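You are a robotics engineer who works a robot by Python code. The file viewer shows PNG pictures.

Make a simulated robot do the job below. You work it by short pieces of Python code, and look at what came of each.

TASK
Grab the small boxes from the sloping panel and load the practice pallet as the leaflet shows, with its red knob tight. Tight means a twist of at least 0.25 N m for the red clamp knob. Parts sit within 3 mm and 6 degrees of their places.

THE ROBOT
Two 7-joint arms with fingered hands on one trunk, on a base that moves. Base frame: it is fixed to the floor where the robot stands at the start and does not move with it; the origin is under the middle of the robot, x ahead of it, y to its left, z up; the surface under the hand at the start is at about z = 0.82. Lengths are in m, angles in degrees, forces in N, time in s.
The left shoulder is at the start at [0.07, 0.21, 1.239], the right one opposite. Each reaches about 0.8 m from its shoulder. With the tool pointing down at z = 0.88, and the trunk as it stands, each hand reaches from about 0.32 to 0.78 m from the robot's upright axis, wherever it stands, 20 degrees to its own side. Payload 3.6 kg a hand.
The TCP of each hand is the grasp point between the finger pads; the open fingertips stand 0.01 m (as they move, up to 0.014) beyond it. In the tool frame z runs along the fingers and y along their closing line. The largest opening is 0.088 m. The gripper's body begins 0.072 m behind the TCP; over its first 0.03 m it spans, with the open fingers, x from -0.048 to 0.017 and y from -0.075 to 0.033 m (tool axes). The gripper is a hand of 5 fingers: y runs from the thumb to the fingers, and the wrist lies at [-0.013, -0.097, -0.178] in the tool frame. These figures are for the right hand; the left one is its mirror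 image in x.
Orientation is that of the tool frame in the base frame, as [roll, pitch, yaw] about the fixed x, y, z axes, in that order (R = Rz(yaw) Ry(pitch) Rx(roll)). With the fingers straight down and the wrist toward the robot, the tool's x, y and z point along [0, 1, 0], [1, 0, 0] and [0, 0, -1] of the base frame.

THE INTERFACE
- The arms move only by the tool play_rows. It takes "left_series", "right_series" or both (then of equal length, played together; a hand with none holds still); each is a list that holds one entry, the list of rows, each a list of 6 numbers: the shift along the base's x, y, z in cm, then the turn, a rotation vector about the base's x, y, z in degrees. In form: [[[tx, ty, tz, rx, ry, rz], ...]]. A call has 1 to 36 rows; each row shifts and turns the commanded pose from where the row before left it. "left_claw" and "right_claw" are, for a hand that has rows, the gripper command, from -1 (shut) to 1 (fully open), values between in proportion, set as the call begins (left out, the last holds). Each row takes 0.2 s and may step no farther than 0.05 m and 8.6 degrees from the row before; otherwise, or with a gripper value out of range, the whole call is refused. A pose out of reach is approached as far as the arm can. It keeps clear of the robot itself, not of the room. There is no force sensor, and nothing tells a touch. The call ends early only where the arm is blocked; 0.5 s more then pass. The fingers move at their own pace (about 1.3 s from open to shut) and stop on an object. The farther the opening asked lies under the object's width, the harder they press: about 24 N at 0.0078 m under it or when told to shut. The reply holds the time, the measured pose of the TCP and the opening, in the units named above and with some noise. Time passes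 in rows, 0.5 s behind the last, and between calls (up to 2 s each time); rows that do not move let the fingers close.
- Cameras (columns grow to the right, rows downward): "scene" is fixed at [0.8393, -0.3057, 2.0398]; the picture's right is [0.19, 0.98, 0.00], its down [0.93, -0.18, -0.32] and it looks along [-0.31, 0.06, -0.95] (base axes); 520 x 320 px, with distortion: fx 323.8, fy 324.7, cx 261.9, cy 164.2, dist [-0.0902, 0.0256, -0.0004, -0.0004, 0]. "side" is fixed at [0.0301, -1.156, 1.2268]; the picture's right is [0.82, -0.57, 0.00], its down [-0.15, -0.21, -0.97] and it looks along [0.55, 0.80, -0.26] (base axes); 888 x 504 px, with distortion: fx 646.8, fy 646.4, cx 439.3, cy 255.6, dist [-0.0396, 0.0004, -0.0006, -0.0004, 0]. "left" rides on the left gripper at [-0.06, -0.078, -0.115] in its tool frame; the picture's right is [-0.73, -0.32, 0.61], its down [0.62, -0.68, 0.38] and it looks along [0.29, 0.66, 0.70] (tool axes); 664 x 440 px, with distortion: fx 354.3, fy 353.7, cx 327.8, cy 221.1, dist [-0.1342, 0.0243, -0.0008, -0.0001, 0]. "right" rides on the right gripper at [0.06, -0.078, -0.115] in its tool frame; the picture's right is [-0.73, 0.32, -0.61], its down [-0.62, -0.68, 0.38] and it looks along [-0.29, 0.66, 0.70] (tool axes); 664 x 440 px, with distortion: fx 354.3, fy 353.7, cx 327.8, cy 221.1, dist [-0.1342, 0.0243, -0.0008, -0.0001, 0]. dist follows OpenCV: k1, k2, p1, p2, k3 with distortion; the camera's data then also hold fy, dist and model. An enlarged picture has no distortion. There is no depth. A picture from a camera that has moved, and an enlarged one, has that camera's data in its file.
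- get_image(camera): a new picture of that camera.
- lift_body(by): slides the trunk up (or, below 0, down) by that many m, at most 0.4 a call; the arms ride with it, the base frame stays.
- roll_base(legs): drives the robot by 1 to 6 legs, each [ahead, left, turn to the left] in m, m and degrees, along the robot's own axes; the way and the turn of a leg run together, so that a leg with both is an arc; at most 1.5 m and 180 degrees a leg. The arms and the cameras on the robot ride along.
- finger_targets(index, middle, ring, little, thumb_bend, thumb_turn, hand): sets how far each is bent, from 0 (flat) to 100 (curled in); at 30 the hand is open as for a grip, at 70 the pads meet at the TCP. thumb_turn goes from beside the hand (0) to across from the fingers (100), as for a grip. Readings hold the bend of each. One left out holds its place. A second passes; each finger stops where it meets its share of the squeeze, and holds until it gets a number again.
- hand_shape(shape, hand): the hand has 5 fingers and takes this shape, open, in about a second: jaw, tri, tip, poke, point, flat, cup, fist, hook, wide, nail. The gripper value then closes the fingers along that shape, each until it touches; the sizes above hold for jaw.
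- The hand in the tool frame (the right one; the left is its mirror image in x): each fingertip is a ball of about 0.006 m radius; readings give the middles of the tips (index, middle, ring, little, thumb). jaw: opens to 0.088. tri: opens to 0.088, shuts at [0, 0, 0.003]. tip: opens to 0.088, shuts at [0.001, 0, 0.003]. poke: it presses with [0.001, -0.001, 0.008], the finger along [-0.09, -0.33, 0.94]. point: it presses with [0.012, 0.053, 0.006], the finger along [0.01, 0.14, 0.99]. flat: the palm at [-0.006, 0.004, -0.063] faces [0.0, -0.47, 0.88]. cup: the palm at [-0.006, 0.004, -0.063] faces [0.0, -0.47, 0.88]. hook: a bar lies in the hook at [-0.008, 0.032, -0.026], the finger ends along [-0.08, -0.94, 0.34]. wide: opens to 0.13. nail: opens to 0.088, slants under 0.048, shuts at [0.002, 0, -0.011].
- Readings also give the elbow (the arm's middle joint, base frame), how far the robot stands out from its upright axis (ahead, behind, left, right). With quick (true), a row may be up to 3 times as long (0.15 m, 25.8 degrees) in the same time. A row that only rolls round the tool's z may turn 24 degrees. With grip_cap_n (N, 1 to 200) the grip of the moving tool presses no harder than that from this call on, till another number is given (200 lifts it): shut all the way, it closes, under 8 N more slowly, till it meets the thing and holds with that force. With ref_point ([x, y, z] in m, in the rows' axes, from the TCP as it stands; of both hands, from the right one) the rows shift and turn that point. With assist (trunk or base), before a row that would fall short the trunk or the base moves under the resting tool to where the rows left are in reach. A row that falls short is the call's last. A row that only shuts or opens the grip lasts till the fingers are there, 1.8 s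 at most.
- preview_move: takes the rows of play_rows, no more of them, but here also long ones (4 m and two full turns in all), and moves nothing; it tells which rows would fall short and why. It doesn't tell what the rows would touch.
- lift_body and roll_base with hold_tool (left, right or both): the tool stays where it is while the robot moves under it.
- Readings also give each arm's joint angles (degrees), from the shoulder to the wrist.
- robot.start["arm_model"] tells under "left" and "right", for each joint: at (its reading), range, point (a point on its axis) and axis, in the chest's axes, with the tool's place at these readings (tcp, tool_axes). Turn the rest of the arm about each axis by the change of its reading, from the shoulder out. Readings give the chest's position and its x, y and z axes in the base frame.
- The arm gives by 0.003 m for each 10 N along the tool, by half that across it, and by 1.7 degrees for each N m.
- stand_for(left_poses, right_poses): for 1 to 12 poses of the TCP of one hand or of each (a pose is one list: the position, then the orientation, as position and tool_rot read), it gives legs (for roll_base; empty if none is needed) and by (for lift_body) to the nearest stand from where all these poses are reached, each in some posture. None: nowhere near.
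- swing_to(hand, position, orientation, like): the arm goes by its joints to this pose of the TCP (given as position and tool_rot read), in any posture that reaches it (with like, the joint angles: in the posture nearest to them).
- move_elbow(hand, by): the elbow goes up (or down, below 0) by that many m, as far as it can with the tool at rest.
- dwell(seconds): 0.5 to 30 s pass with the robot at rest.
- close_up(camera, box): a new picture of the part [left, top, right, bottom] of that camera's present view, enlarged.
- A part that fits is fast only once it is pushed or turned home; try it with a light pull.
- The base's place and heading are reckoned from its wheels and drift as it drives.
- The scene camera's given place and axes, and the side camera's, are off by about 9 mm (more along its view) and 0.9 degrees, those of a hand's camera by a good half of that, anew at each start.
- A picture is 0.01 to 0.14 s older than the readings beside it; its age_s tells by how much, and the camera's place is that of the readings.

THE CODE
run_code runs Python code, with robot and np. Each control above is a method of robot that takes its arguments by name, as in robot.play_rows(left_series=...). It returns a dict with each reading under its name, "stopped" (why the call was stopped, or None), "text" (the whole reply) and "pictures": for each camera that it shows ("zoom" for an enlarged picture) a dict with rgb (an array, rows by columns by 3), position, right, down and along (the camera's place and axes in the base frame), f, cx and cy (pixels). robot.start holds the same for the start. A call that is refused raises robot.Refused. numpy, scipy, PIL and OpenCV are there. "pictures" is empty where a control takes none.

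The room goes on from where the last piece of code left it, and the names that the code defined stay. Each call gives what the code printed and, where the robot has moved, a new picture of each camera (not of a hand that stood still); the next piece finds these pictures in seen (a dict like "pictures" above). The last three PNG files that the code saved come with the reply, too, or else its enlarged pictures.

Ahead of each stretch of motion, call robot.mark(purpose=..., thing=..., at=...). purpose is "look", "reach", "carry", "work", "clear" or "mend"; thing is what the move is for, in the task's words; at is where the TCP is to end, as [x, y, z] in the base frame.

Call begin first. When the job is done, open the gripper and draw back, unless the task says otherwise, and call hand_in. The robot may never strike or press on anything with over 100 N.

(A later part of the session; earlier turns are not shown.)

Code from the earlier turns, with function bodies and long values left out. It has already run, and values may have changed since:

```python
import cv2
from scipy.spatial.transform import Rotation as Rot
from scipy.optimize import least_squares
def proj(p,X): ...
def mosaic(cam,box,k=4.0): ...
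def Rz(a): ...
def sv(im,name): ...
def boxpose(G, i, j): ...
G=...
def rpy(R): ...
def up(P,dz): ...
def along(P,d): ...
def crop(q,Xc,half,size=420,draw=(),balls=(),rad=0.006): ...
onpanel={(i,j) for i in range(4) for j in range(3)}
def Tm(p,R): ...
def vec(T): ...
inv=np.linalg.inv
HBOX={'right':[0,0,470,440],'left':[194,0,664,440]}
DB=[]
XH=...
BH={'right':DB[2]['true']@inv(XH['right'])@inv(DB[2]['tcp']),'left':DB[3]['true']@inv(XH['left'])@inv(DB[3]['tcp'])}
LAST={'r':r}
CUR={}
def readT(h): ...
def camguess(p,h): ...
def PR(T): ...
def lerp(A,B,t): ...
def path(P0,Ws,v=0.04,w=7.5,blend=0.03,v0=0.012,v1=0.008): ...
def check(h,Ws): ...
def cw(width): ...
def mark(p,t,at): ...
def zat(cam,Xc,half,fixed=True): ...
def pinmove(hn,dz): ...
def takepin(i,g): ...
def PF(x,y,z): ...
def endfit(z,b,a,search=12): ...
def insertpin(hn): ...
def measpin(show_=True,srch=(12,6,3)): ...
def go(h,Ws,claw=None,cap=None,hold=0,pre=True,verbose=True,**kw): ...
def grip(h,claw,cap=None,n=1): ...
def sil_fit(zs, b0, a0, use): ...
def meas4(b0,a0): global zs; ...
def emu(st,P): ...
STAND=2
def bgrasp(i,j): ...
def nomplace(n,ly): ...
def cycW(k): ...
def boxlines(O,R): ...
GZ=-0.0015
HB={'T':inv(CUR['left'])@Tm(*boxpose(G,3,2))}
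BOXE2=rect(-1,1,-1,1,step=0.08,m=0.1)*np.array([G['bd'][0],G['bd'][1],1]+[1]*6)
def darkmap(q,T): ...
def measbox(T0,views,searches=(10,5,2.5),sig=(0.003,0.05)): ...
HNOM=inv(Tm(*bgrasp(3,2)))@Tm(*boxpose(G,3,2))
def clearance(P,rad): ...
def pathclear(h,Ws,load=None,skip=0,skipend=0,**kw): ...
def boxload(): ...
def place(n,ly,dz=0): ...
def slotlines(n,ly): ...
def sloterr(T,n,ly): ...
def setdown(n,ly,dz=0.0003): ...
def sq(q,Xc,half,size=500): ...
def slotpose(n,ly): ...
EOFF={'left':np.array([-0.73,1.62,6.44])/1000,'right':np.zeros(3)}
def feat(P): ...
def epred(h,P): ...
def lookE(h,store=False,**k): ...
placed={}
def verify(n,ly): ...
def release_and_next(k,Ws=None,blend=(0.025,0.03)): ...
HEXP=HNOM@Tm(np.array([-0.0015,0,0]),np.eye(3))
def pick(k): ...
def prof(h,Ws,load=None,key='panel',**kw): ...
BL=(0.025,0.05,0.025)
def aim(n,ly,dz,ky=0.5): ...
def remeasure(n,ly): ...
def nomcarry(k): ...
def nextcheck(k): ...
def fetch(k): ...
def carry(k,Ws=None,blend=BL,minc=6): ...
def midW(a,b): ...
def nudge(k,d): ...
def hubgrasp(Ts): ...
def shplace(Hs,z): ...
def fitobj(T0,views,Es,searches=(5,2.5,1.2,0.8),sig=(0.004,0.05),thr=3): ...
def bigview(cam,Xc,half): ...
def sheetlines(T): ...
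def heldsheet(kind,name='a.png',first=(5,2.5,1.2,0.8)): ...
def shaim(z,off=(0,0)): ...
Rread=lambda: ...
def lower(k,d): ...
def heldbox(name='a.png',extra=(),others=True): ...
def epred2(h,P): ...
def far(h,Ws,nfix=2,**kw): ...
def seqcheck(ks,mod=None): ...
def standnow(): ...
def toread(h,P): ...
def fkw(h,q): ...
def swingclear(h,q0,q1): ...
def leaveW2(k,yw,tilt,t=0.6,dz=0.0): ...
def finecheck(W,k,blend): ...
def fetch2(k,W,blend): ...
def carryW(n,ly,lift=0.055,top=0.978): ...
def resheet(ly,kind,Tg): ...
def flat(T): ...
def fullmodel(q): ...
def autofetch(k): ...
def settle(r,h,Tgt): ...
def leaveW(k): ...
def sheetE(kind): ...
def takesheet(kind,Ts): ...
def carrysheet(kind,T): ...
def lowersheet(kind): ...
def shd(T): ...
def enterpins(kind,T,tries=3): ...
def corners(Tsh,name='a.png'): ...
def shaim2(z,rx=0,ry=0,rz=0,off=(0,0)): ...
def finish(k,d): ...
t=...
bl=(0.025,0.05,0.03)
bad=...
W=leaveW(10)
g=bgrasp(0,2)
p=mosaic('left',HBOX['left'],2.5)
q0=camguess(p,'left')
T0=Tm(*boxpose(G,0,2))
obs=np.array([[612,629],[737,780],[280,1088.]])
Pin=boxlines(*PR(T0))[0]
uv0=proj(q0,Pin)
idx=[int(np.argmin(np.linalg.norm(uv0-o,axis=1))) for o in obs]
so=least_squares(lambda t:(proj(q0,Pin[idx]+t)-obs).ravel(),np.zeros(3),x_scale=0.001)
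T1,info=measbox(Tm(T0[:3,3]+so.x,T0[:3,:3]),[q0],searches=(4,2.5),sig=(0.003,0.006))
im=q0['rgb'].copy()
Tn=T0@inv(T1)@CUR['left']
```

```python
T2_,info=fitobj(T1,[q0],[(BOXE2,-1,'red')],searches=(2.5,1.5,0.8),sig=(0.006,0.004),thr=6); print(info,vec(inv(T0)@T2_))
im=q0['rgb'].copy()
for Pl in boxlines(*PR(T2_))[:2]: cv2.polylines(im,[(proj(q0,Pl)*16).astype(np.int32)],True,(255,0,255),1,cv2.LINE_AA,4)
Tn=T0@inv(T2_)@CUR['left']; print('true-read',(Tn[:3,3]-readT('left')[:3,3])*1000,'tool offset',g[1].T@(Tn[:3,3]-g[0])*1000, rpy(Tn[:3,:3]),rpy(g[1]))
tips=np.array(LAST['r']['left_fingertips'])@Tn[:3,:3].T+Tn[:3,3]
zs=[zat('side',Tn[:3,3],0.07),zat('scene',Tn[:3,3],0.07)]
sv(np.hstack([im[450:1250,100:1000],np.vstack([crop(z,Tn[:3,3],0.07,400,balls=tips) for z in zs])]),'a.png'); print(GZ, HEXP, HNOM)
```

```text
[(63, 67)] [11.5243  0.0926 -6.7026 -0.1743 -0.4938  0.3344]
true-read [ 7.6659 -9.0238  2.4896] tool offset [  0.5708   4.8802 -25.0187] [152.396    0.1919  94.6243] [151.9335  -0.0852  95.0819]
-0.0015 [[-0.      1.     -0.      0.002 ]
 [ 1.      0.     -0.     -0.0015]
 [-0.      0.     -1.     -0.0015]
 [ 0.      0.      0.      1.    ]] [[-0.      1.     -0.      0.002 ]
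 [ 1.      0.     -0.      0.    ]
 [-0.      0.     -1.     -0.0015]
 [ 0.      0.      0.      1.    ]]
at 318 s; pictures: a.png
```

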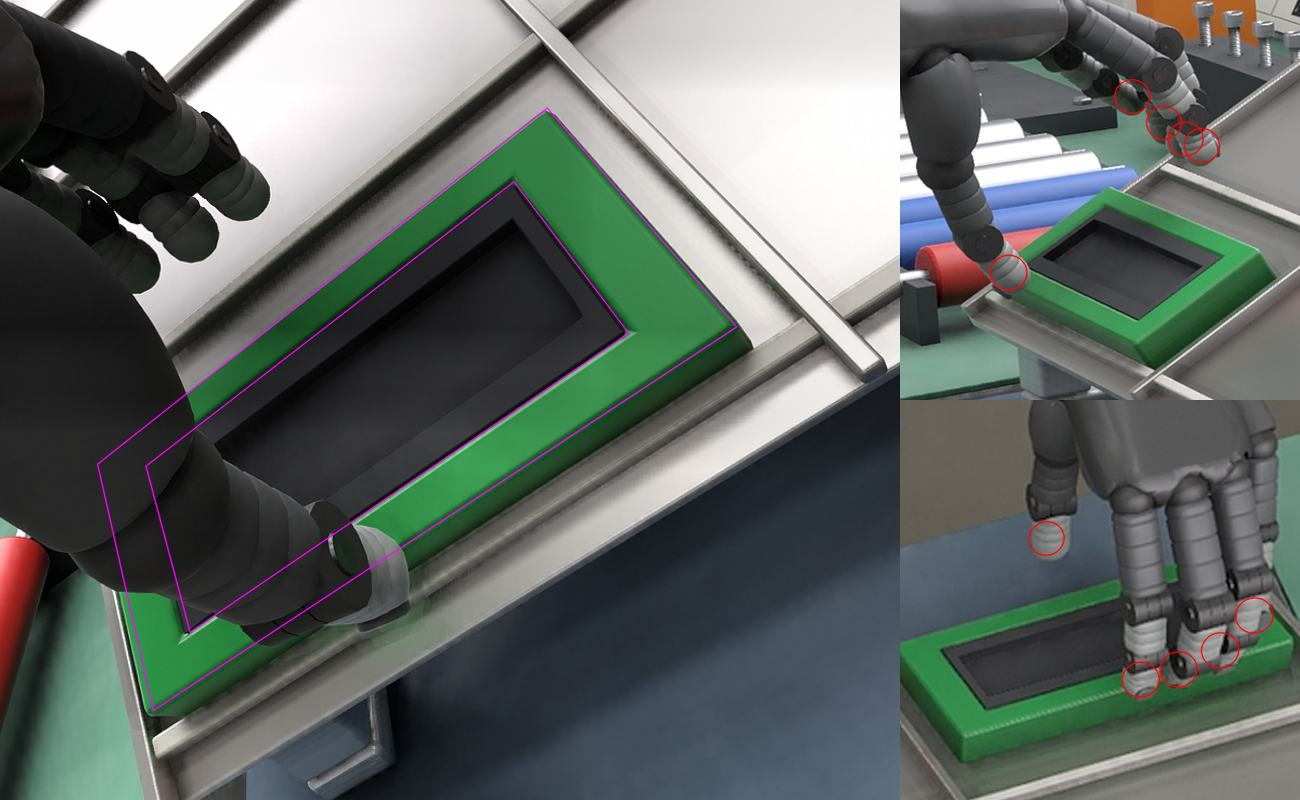

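```python
def far(h,Ws,nfix=2,o1=None,o0=None,**kw):
    Rb=BH[h][:3,:3]; yaw=np.degrees(np.arctan2(Rb[1,0],Rb[0,0])); dW=Ws[-1][0]-CUR[h][:3,3]
    o0=epred2(h,PR(CUR[h])) if o0 is None else np.array(o0); o1=epred2(h,Ws[-1]) if o1 is None else np.array(o1)
    sh=o1-o0+(Rz(-yaw)@dW-dW); W2=[(P[0]-sh*(i>=len(Ws)-nfix),P[1]) for i,P in enumerate(Ws)]
    r=go(h,W2,**kw); e,_=settle(r,h,Tm(*Ws[-1])); print('far resid',np.round(e*1000,1)); return r
def setfix(h,Tn):
    EOFF[h]=EOFF[h]+Tn[:3,3]-CUR[h][:3,3]; CUR[h]=Tn; BH[h]=Tn@inv(readT(h))
    DB.append(dict(h=h,st=STAND,nom=None,true=Tn@XH[h],q=LAST['r'][h+'_joint angles'],tcp=readT(h)))
def greenfix(store=True):
    q0=camguess(mosaic('left',HBOX['left'],2.5),'left'); T0=Tm(*boxpose(G,0,2))
    T2_,info=fitobj(T0,[q0],[(BOXE2,-1,'red')],searches=(2.5,1.5,0.8),sig=(0.004,0.003),thr=6); print(info,np.round(vec(inv(T0)@T2_),2))
    im=q0['rgb'].copy()
    for Pl in boxlines(*PR(T2_))[:2]: cv2.polylines(im,[(proj(q0,Pl)*16).astype(np.int32)],True,(255,0,255),1,cv2.LINE_AA,4)
    Tn=T0@inv(T2_)@CUR['left']; tips=np.array(LAST['r']['left_fingertips'])@Tn[:3,:3].T+Tn[:3,3]
    zs=[zat('side',Tn[:3,3],0.07),zat('scene',Tn[:3,3],0.07)]
    sv(np.hstack([im[400:1200,100:1000],np.vstack([crop(z,Tn[:3,3],0.07,400,balls=tips) for z in zs])]),'a.png')
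    print('tool offset',g[1].T@(Tn[:3,3]-g[0])*1000); return Tn
# keep the orientation as read, take the place from the fit
Rr=CUR['left'][:3,:3]; Rm=Rot.from_matrix([Rr,Tn[:3,:3]]).mean().as_matrix()
setfix('left',Tm(Tn[:3,3],Rm))
go('left',[along(g,0.016),g],v=0.012,v0=0.008,v1=0.005)
Tn=greenfix()
```

```text
go left 4 rows t 318.8 stop None err mm [ 0.6 -1.3 -0.6] [-0.1 -0.1 -0.2] w 0.0647 q [-28, 50, 12, 80, -39, 19, 87]
[(57, 58)] [-1.45  1.29  1.    0.1   0.13  0.17]
tool offset [-1.3008  1.4417  0.9907]
at 319 s; pictures: scene, left, side, a.png
```

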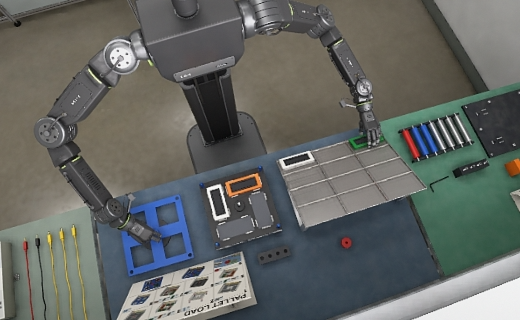

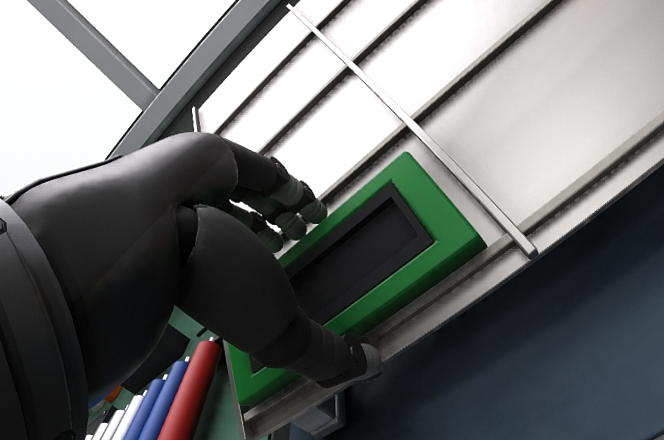

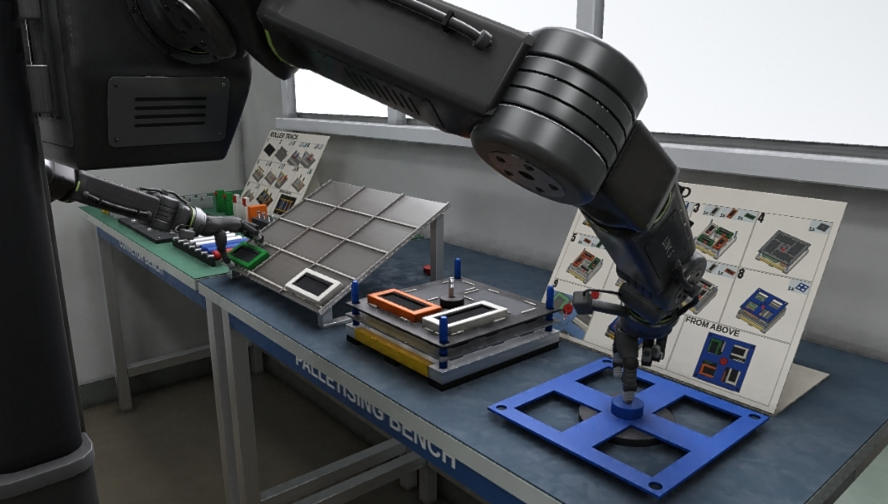

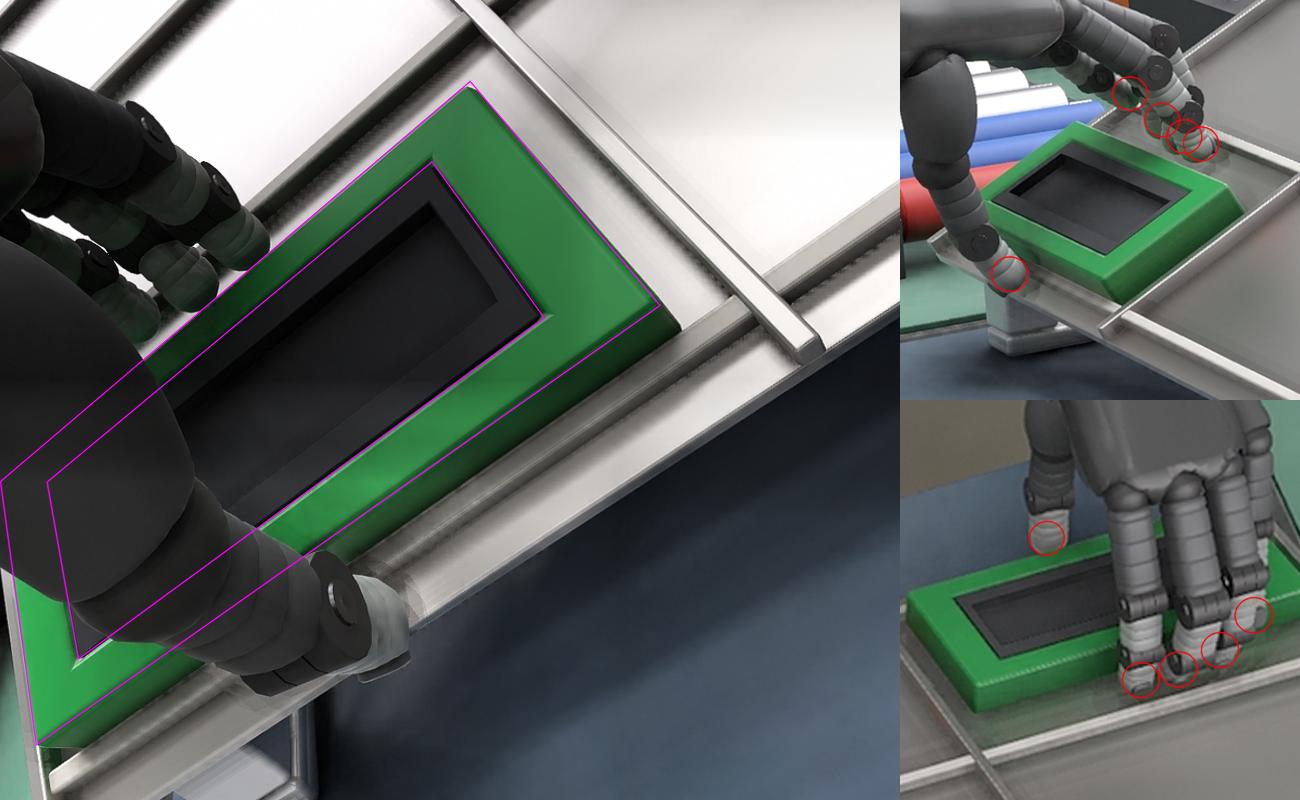

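```python
setfix('left',Tm(Tn[:3,3],CUR['left'][:3,:3]))
grip('left',cw(0.048)); onpanel.discard((0,2)); HB['T']=HEXP.copy()
Ws=carryW('D',2); mark('carry','green box',place('D',2)[0])
cl=pathclear('left',Ws,boxload(),skip=4,blend=BL); print(cl); assert min(cl.values())>=6
far('left',Ws,blend=BL,v=0.045,v0=0.008,o0=(0.008,-0.009,0.002),o1=(-0.002,-0.0085,0.0015))
q=lookE('left',searches=(24,12,6,3)); q=lookE('left',searches=(6,3)); T=heldbox(); d=sloterr(T,'D',2)
```

```text
grip left t 320.2 w 0.0505 tips [[-4.9, 31.1, 4.4], [8.9, 31.6, 2.5], [22.8, 31.3, -0.1], [35.6, 28.6, -10.2], [-0.2, -31.4, 2.8]]
{'panel': 16, 'stud': 26, 'pins': 14, 'leaf': 124}
go left 20 rows t 325.1 stop None err mm [-14.8  -2.1   0.7] [-0.2  0.1  0.2] w 0.0501 q [52, 20, -64, 63, -93, 64, 114]
far resid [ 1.5 -0.   1.2]
look left (166, 242) shift [ 2.48 -0.03  0.43 -0.27  0.01 -0.66] sd [0.06 0.05 0.06]
look left (166, 242) shift [ 0. -0. -0. -0.  0. -0.] sd [0.06 0.05 0.06]
in hand [-1.2  1.3  0.2 -0.6 -0.6  1.7] [(45, 49), (62, 70), (31, 70)]
box vs slot (across, along, up | rx ry rz) [ 0.63  3.82  8.63 -0.63 -0.82  1.01]
at 325 s; pictures: scene, left, side, a.png
```

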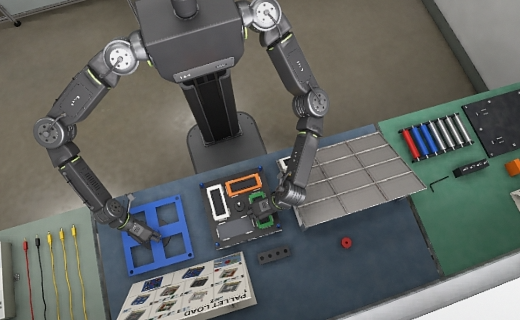

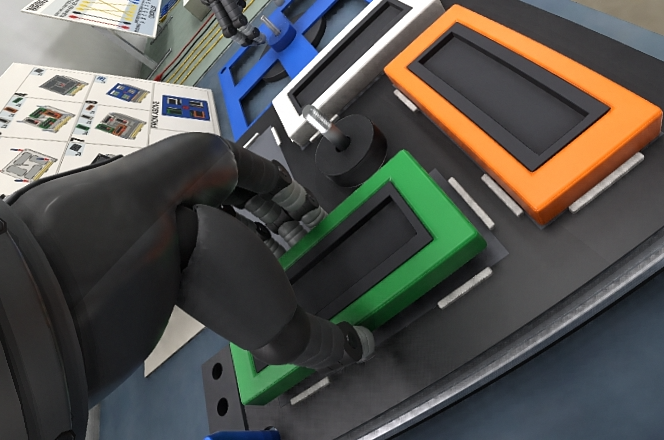

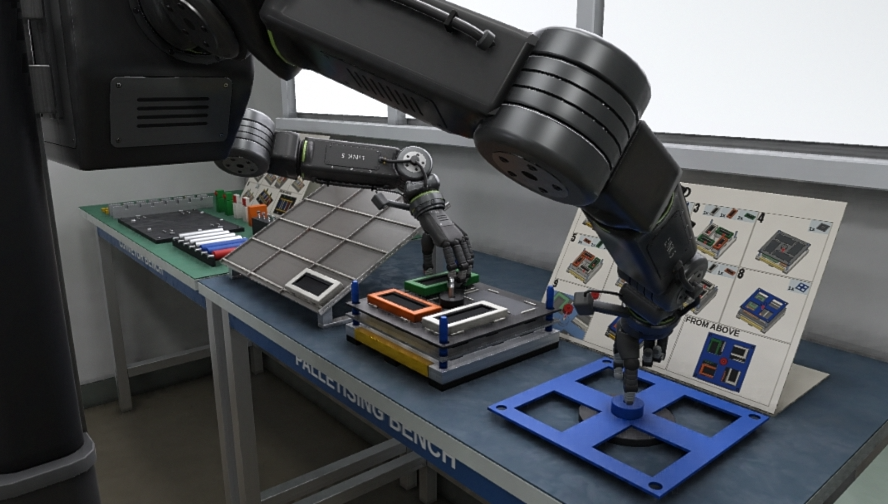

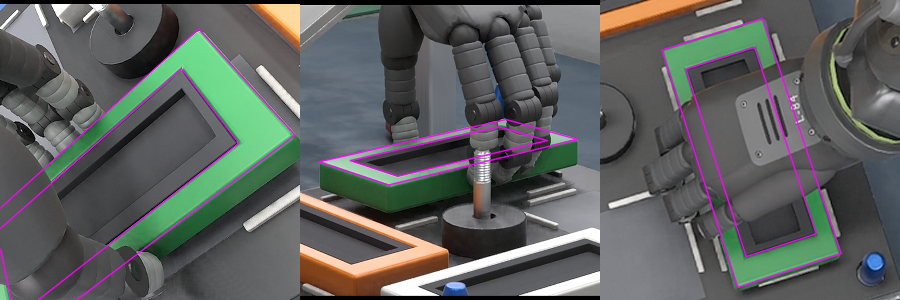

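```python
d,ok=lower(10,d)
```

```text
in hand [-1.3  1.3  0.4 -0.5 -0.4  1.7] [(47, 49), (58, 65), (32, 70)]
box vs slot (across, along, up | rx ry rz) [-0.4   0.25  4.58  0.39 -0.26  0.16]
in hand [-0.3  1.2  0.4 -2.1  3.2  1.6] [(40, 49), (27, 37), (39, 66)]
box vs slot (across, along, up | rx ry rz) [ 0.85 -0.63 -0.23 -1.83  3.19  0.12]
NOT SEATED
at 328 s; pictures: scene, left, side, a.png
```

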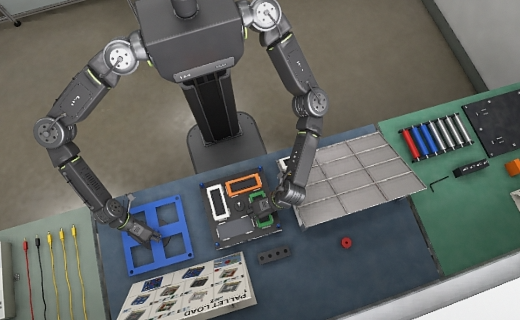

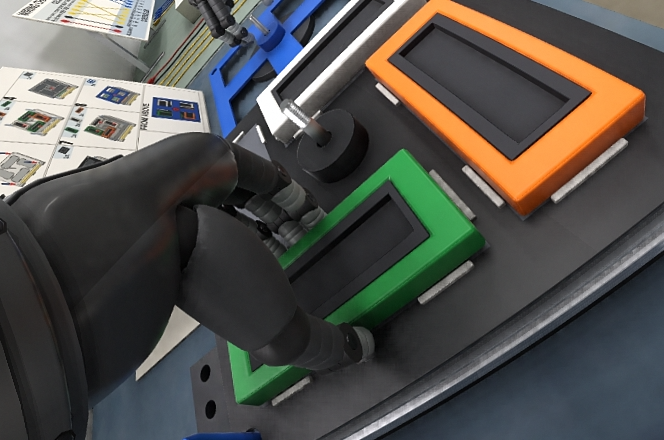

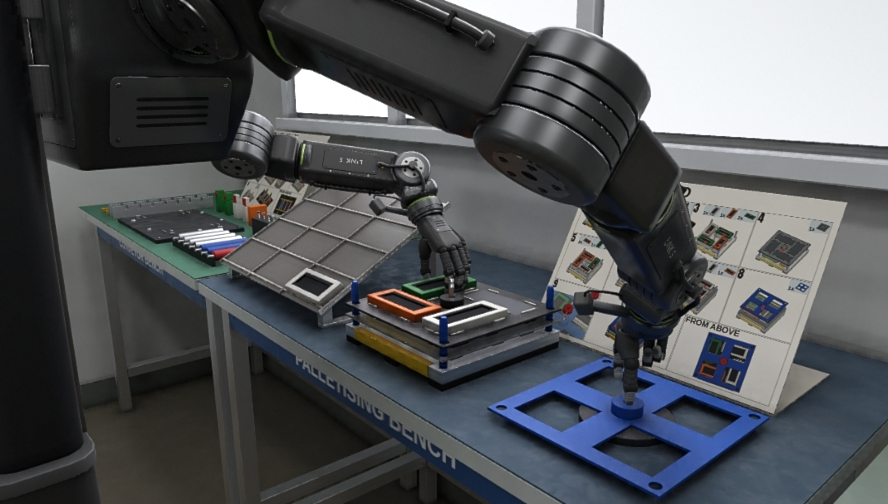

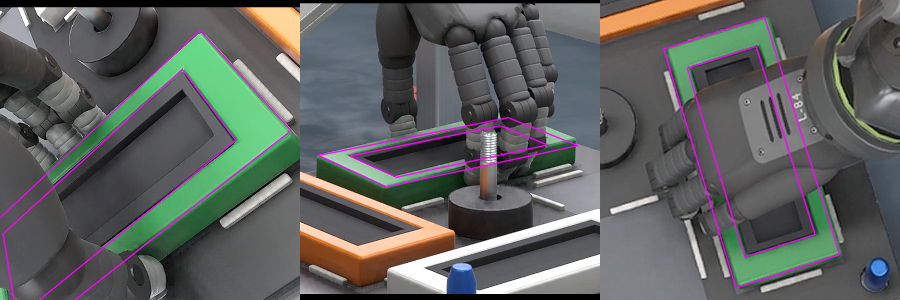

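```python
T0=CUR['left']@HB['T']; O,R=slotpose('D',2); print(R)
zs=[zat('left',T0[:3,3]+T0[:3,:3]@[0,-0.025,0],0.06),zat('side',T0[:3,3],0.07),zat('scene',T0[:3,3],0.07)]
Tg_,info=fitobj(T0,zs,[(BOXE2,-1,'red')],searches=(2.5,1.5,0.8),sig=(0.003,0.05),thr=6); print(info); sloterr(Tg_,'D',2)
qh=camguess(mosaic('left',[200,120,560,440],4),'left')
sv(qh['rgb'],'a.png')
sv(np.hstack([crop(zs[1],T0[:3,3],0.08,800,draw=boxlines(*PR(Tg_))[:2])[150:650],crop(zs[2],T0[:3,3],0.08,500,draw=boxlines(*PR(Tg_))[:2])]),'b.png')
```

```text
[[ 0.0933  0.9956  0.    ]
 [-0.9956  0.0933  0.    ]
 [ 0.      0.      1.    ]]
[(58, 66), (45, 54), (50, 64)]
box vs slot (across, along, up | rx ry rz) [ 0.34 -0.48  1.39  0.07  3.35 -0.06]
at 328 s; pictures: a.png, b.png
```

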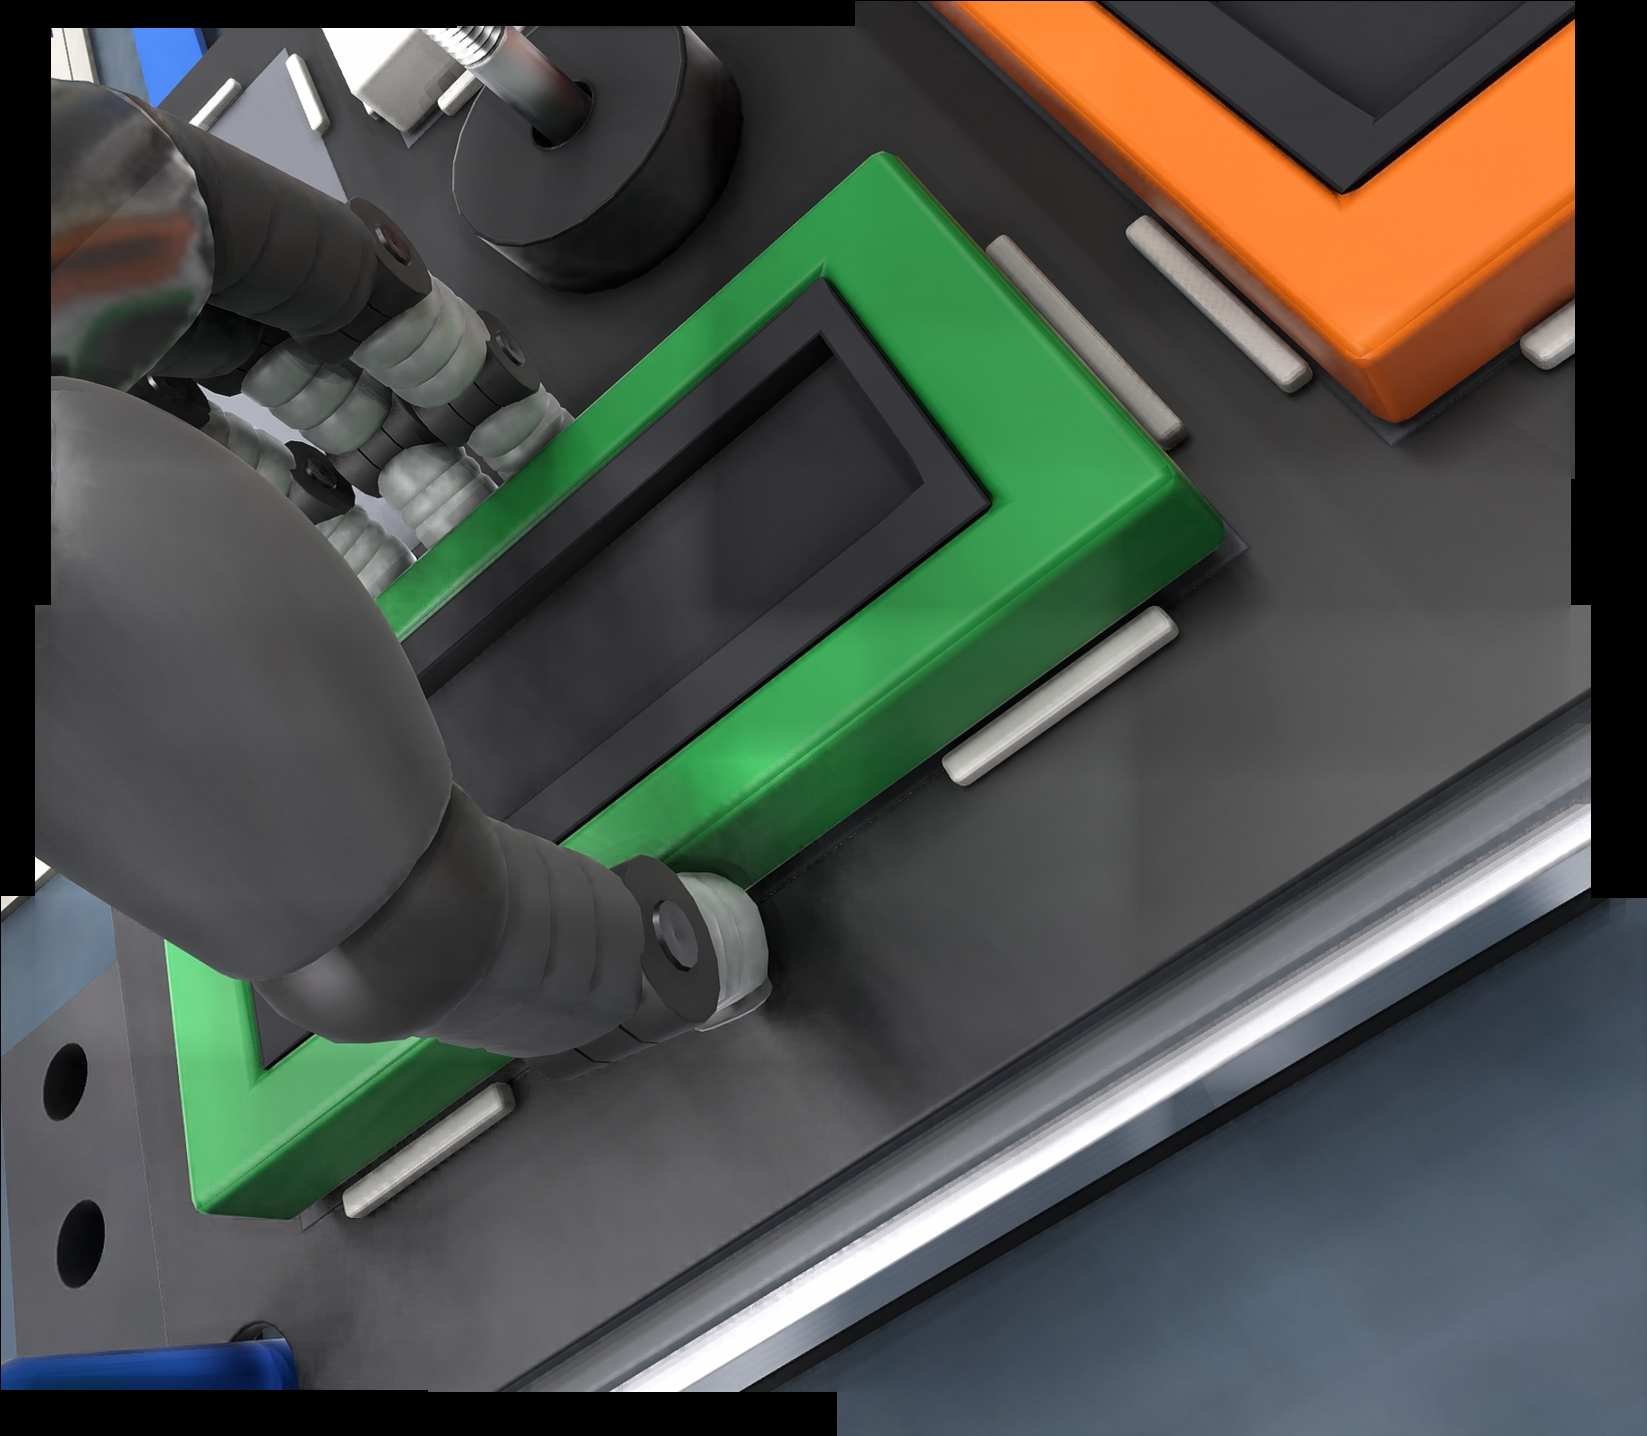

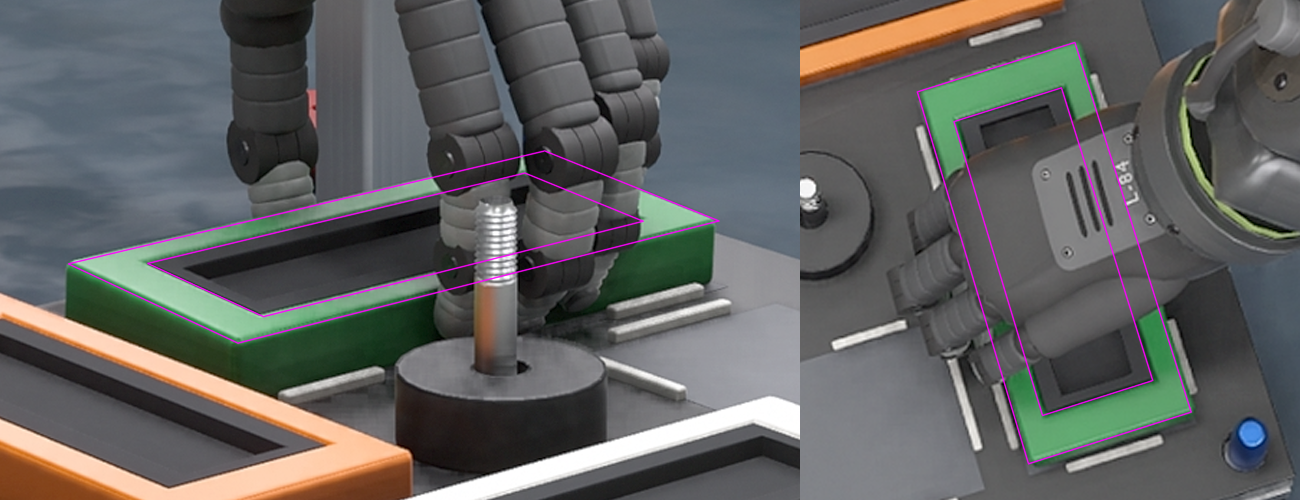

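```python
c=PR(CUR['left']); s=R@np.array([0.0008,0.0004,0])
mark('mend','green box',c[0]+s)
go('left',[(c[0]+s+[0,0,0.0006],c[1])],v=0.001,v0=0.001,v1=0.001)
mark('clear','green box',c[0]+[0,0,0.06]); grip('left',cw(0.066))
q=lookE('left',searches=(8,4,3))
T0=Tm(*slotpose('D',2))
zs=[zat('left',T0[:3,3]+T0[:3,:3]@[0,-0.025,0],0.06),zat('side',T0[:3,3],0.07),zat('scene',T0[:3,3],0.07)]
Tg_,info=fitobj(T0,zs,[(BOXE2,-1,'red')],searches=(3,1.5,0.8),sig=(0.003,0.05),thr=6); print(info); dD=sloterr(Tg_,'D',2)
sv(np.hstack([crop(zs[0],T0[:3,3]+T0[:3,:3]@[0,-0.025,0],0.06,500,draw=boxlines(*PR(Tg_))[:2]),crop(zs[1],T0[:3,3],0.08,800,draw=boxlines(*PR(Tg_))[:2])[150:650]]),'a.png')
```

```text
go left 2 rows t 328.8 stop None err mm [-0.9  1.2 -0.1] [ 0.1 -0.  -0. ] w 0.05 q [51, 20, -64, 63, -93, 64, 112]
grip left t 330.0 w 0.0663 tips [[-5.8, 38.5, 3.7], [8.3, 38.8, 3.1], [22.5, 39.2, -0.2], [34.8, 38.9, -12.4], [-0.7, -40.2, 3.9]]
look left (141, 212) shift [-0.17  0.31 -1.17 -0.11  0.01 -0.02] sd [0.06 0.06 0.08]
[(50, 66), (56, 59), (60, 65)]
box vs slot (across, along, up | rx ry rz) [ 0.05 -0.24  0.02 -0.03 -0.62  0.04]
at 330 s; pictures: scene, left, side, a.png
```

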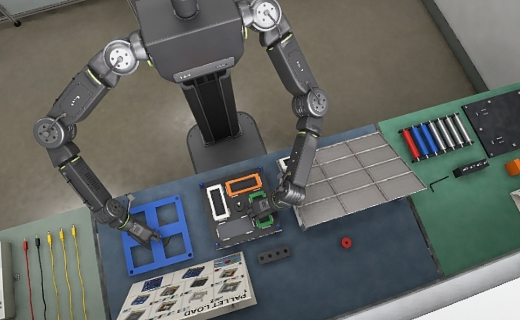

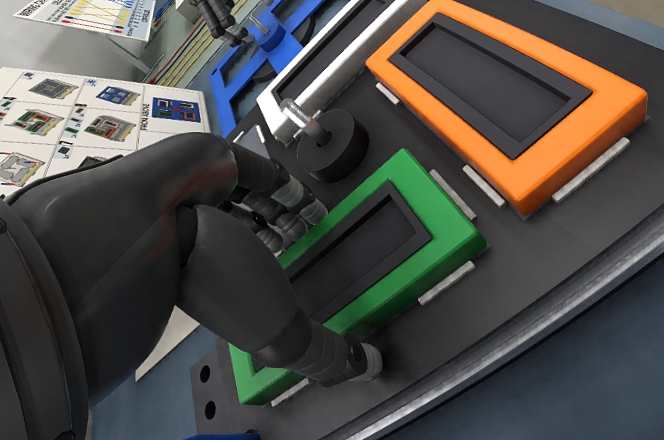

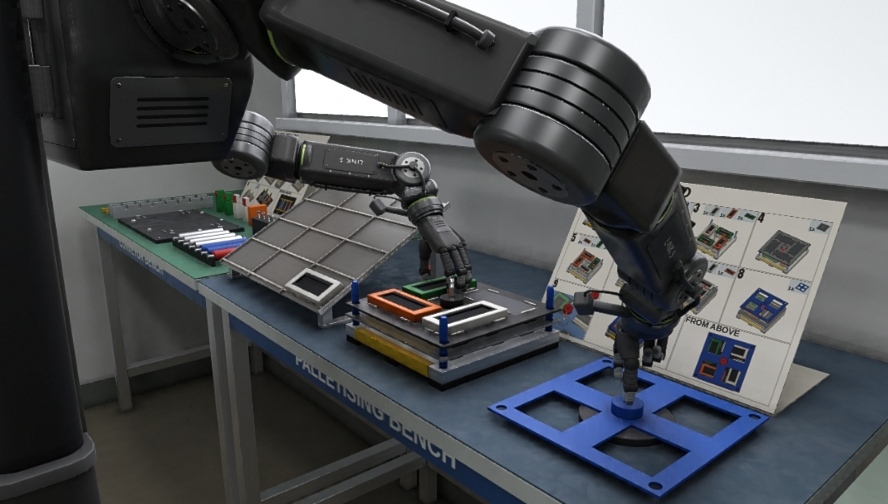

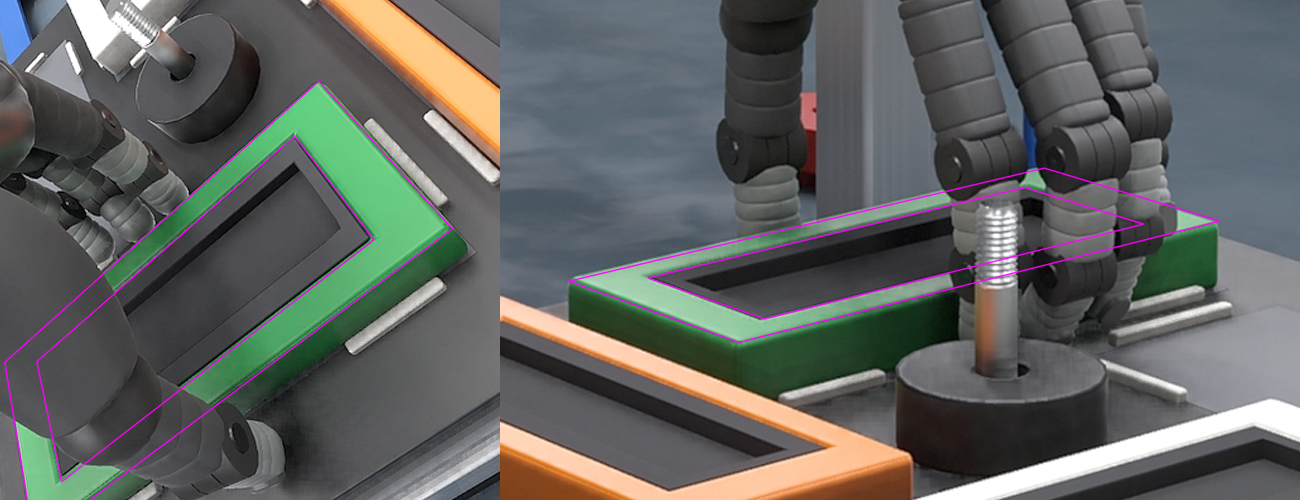

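```python
placed['D']=Tg_
bl=(0.025,0.05,0.03)
for W in [leaveW(11)]+[leaveW2(11,yw,28,t) for yw,t in((-25,0.7),(-45,0.7),(10,0.5))]:
    print(finecheck(W,11,bl)[:300],pathclear('left',W,blend=bl),len(path(PR(CUR['left']),W,blend=bl,v=0.045)))
sv(np.zeros((8,8,3),np.uint8),'a.png')
```

```text
every row is in reach {'panel': 18, 'stud': 25, 'pins': 61, 'leaf': 139} 19
every row is in reach {'panel': 18, 'stud': 25, 'pins': 61, 'leaf': 139} 19
every row is in reach {'panel': 18, 'stud': 25, 'pins': 60, 'leaf': 139} 19
left hand would fall short: row 16 (row 16: joint 6 at its end (1 is at the shoulder); short by 0.003 m and 2.0 degrees; another posture of the arm reaches the last pose; with assist the robot looks for a place from which the rows are in reach) {'panel': 18, 'stud': 25, 'pins': 61, 'leaf': 139} 23
at 330 s; pictures: scene, side, a.png
```

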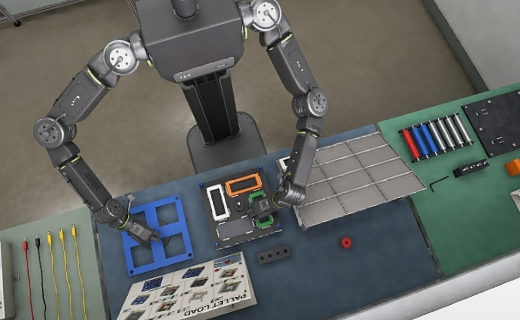

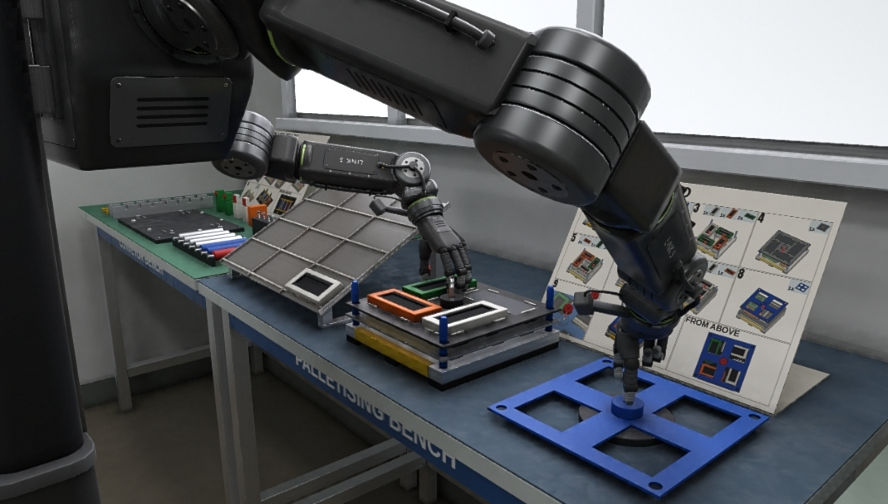

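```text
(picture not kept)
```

```python
W=leaveW(11); g=bgrasp(0,0); mark('reach','white box',g[0])
o0=CUR['left'][:3,3]-readT('left')[:3,3]; print(o0*1000)
far('left',W,blend=bl,v=0.045,o0=(-0.002,-0.0085,0.0015),o1=(0.003,-0.0085,0.002))
ims=verify('D',2); placed['D']=Tg_
def overlay(q,name='a.png',sc=2):
    im=q['rgb'].copy()
    for E,sg,mode in fullmodel(q):
        ok_=((E[:,:3]-q['position'])@q['along'])>0.02
        for u in proj(q,E[ok_,:3]):
            if abs(u).max()<5000: cv2.circle(im,(int(u[0]*16),int(u[1]*16)),40,(255,0,255),-1,cv2.LINE_AA,4)
    sv(cv2.resize(im,None,fx=1/sc,fy=1/sc,interpolation=cv2.INTER_AREA),name)
q=lookE('left',searches=(30,15,6,3)); print('pre-grasp offset',g[1].T@(CUR['left'][:3,3]-g[0])*1000,(CUR['left'][:3,3]-readT('left')[:3,3])*1000)
overlay(q,sc=1.4)
```

```text
[ 3.0521 -9.1352  1.0809]
go left 19 rows t 334.3 stop None err mm [2.5 1.1 1.8] [ 0.2  0.2 -0.4] w 0.0663 q [-33, -1, 9, 124, -154, 29, 156]
far resid [-2.6  1.   1.3]
placed D 2 [(98, 99), (93, 100)] box vs slot (across, along, up | rx ry rz) [-0.3  -0.18 -0.09 -0.07 -0.46 -0.17]
look left (76, 98) shift [-3.1  -0.15  1.91 -0.    0.38 -0.48] sd [0.11 0.06 0.12]
pre-grasp offset [  0.1373  -1.8386 -31.1456] [ 5.0109 -8.29    2.7016]
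at 334 s; pictures: scene, left, side, a.png
```

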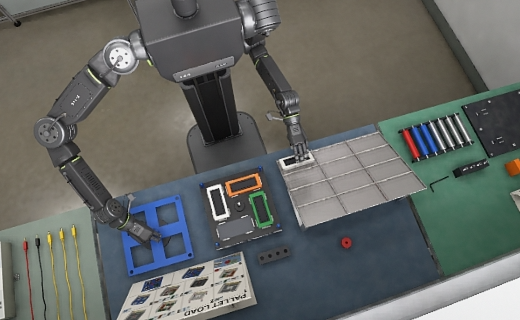

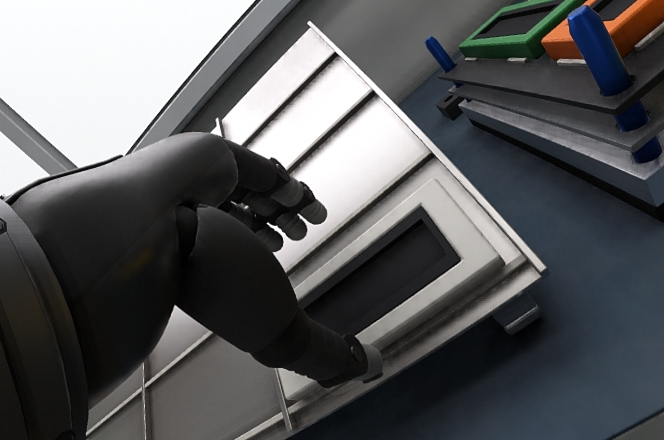

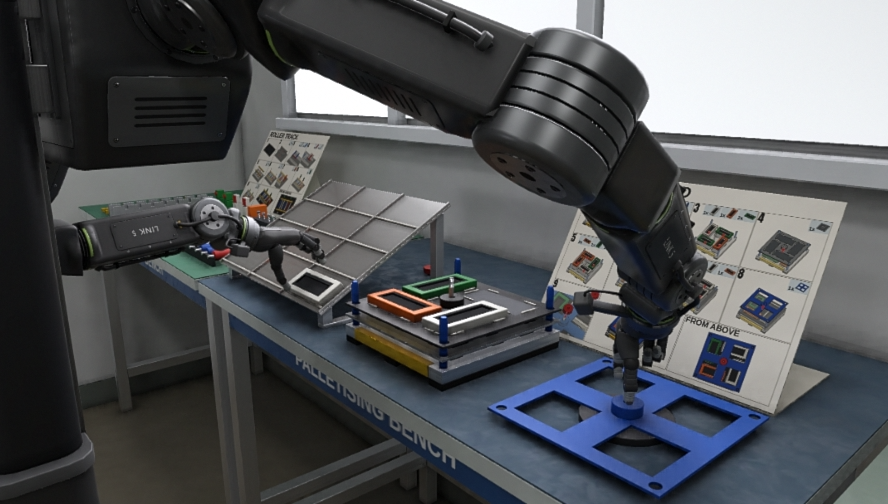

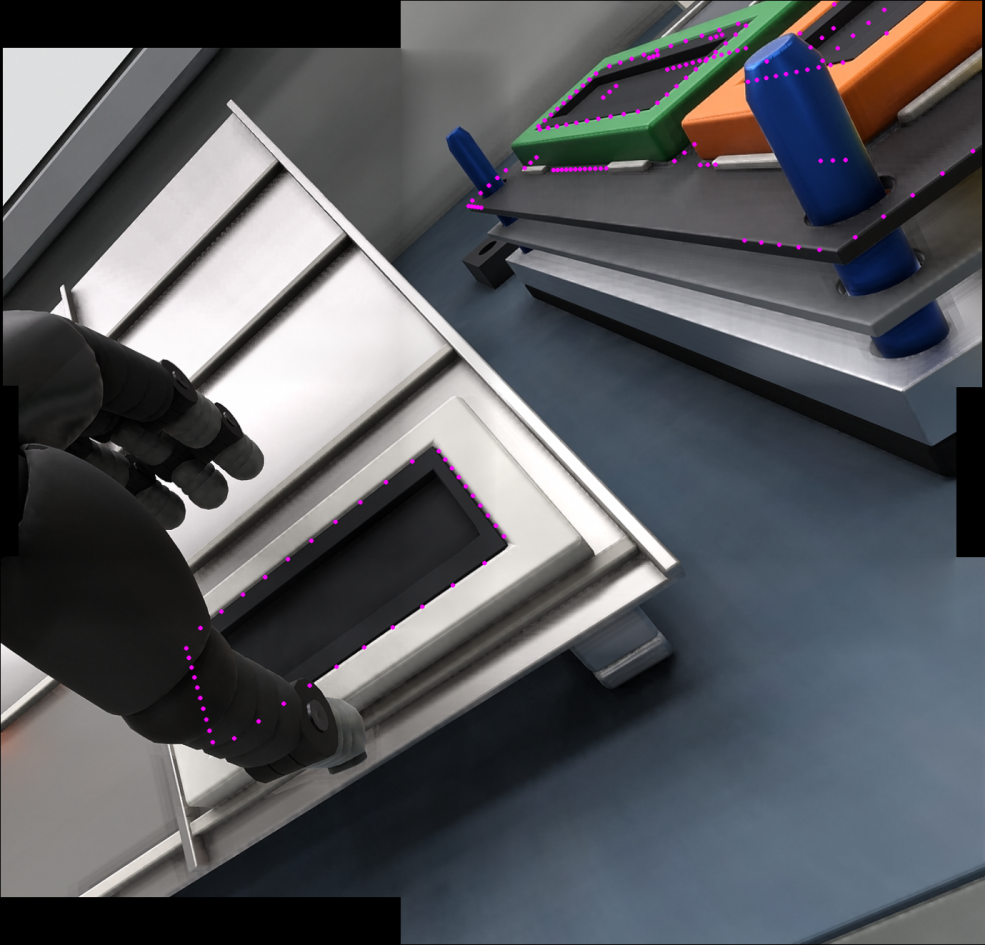

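```python
t=check('left',nomcarry(11)); print(t); assert 'every row' in t
pick(11)
Ws=carryW('C',2); mark('carry','white box',place('C',2)[0])
cl=pathclear('left',Ws,boxload(),skip=4,blend=BL); print(cl); assert min(cl.values())>=6
far('left',Ws,blend=BL,v=0.045,v0=0.008,o0=(0.005,-0.0083,0.0025),o1=(0.000,-0.008,0.0015))
q=lookE('left',searches=(24,12,6,3)); overlay(q,'b.png'); T=heldbox(); d=sloterr(T,'C',2)
```

```text
left hand would fall short: row 3, 4, 5, 6 (row 3: the arm would meet the robot's body; short by 0.119 m and 9.0 degrees; another posture of the arm reaches the last pose; with assist the robot looks for a place from which the rows are in reach)
Traceback (most recent call last):
  File "code146", line 1, in <module>
    t=check('left',nomcarry(11)); print(t); assert 'every row' in t
                                                   ^^^^^^^^^^^^^^^^
AssertionError
at 334 s; pictures: scene, side
```

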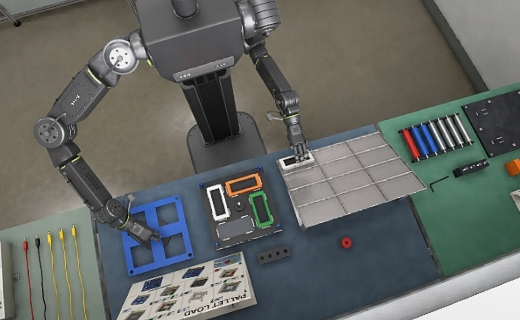

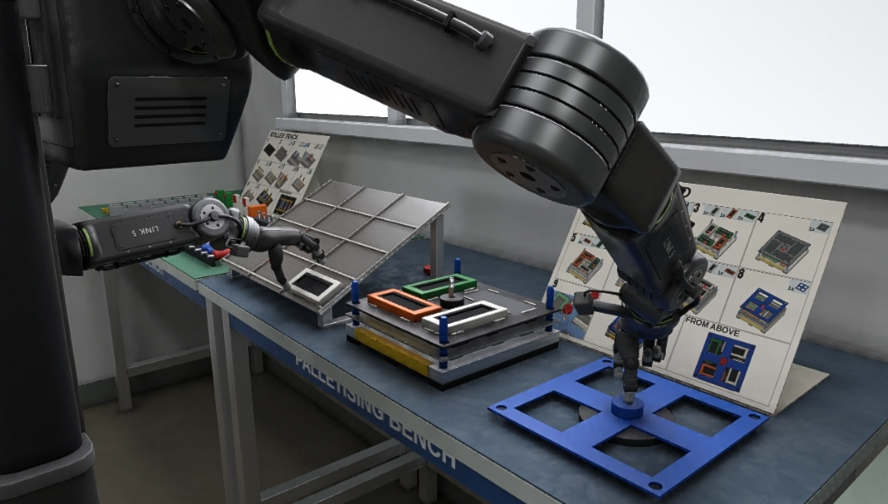

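```python
print(BL)
print(robot.start['arm_model']['left'].keys() if isinstance(robot.start['arm_model']['left'],dict) else '')
g=bgrasp(0,0); s=nomplace('C',2); a=along(g,0.055); b=(np.r_[s[0][:2],0.978],s[1])
def tryc(mids):
    Pl=path(g,[a]+mids+[b,up(s,0.008)],blend=[0.02]+[0.05]*len(mids)+[0.03],v=0.045,v0=0.008)
    return len(Pl),check('left',[g]+Pl+[s,up(s,0.09)])[:200] if len(Pl)<=33 else 'long'
print(tryc([midW(a,b)]))
for yw in(-20,-40,-60):
    for t in (0.3,0.6):
        m=lerp(a,b,t); m[0][2]=max(m[0][2],0.985)
        print(yw,t,tryc([(m[0],Rz(yw)@m[1])]))
sv(np.zeros((8,8,3),np.uint8),'a.png')
```

```text
(0.025, 0.05, 0.025)
dict_keys(['at', 'range', 'point', 'axis', 'slides', 'tcp', 'tool_axes', 'A', 'Pn', 'lo', 'hi', 'tab'])
(15, "left hand would fall short: row 6, 7, 8, 9, 10, 11, 12, 13, 14, 15, 16, 17, 18 (row 6: the arm would meet the robot's body; short by 0.037 m and 3.0 degrees; another posture of the arm reaches the las")
-20 0.3 (16, "left hand would fall short: row 8, 9, 10, 11, 12, 13, 14, 15, 16, 17, 18, 19 (row 8: the arm would meet the robot's body; short by 0.02 m and 2.0 degrees; another posture of the arm reaches the last p")
-20 0.6 (16, "left hand would fall short: row 7, 8, 9, 10, 11, 12, 13, 14, 15, 16, 17, 18, 19 (row 7: the arm would meet the robot's body; short by 0.039 m and 5.0 degrees; another posture of the arm reaches the la")
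-40 0.3 (18, 'left hand would fall short: row 12, 13, 14, 15, 16, 17, 18, 19, 20, 21 (row 12: joint 5, 7 at its end (1 is at the shoulder); short by 0.021 m and 4.0 degrees; another posture of the arm reaches the l')
-40 0.6 (18, 'left hand would fall short: row 12, 13, 14, 15, 16, 17, 18, 19, 20, 21 (row 12: joint 5, 7 at its end (1 is at the shoulder); short by 0.024 m and 7.0 degrees; another posture of the arm reaches the l')
-60 0.3 (23, 'left hand would fall short: row 17, 18, 19, 20, 21, 22, 23, 24, 25, 26 (row 17: joint 5, 7 at its end (1 is at the shoulder); short by 0.02 m and 5.0 degrees; another posture of the arm reaches the la')
-60 0.6 (23, 'left hand would fall short: row 16, 17, 18, 19, 20, 21, 22, 23, 24, 25, 26 (row 16: joint 5, 7 at its end (1 is at the shoulder); short by 0.003 m and 1.0 degrees; another posture of the arm reaches t')
at 334 s; pictures: scene, side, a.png
```

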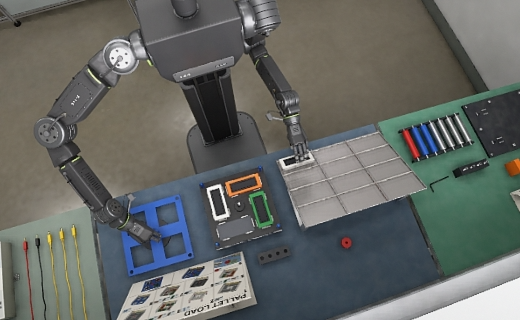

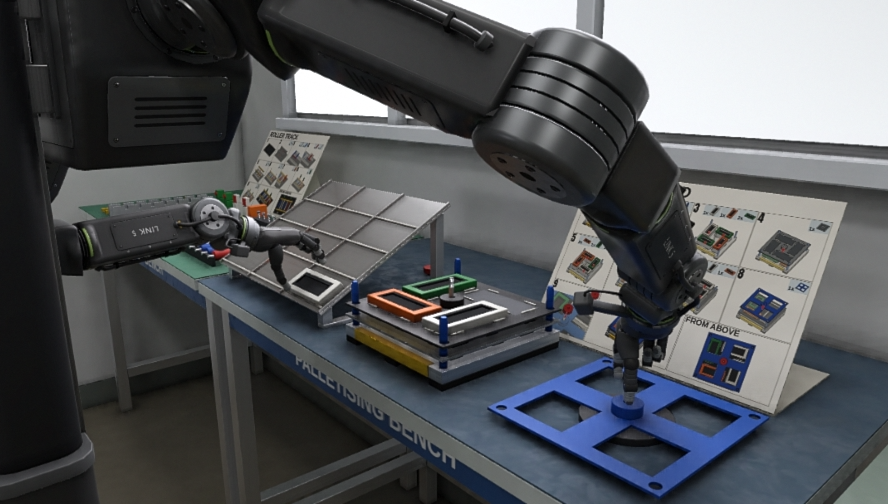

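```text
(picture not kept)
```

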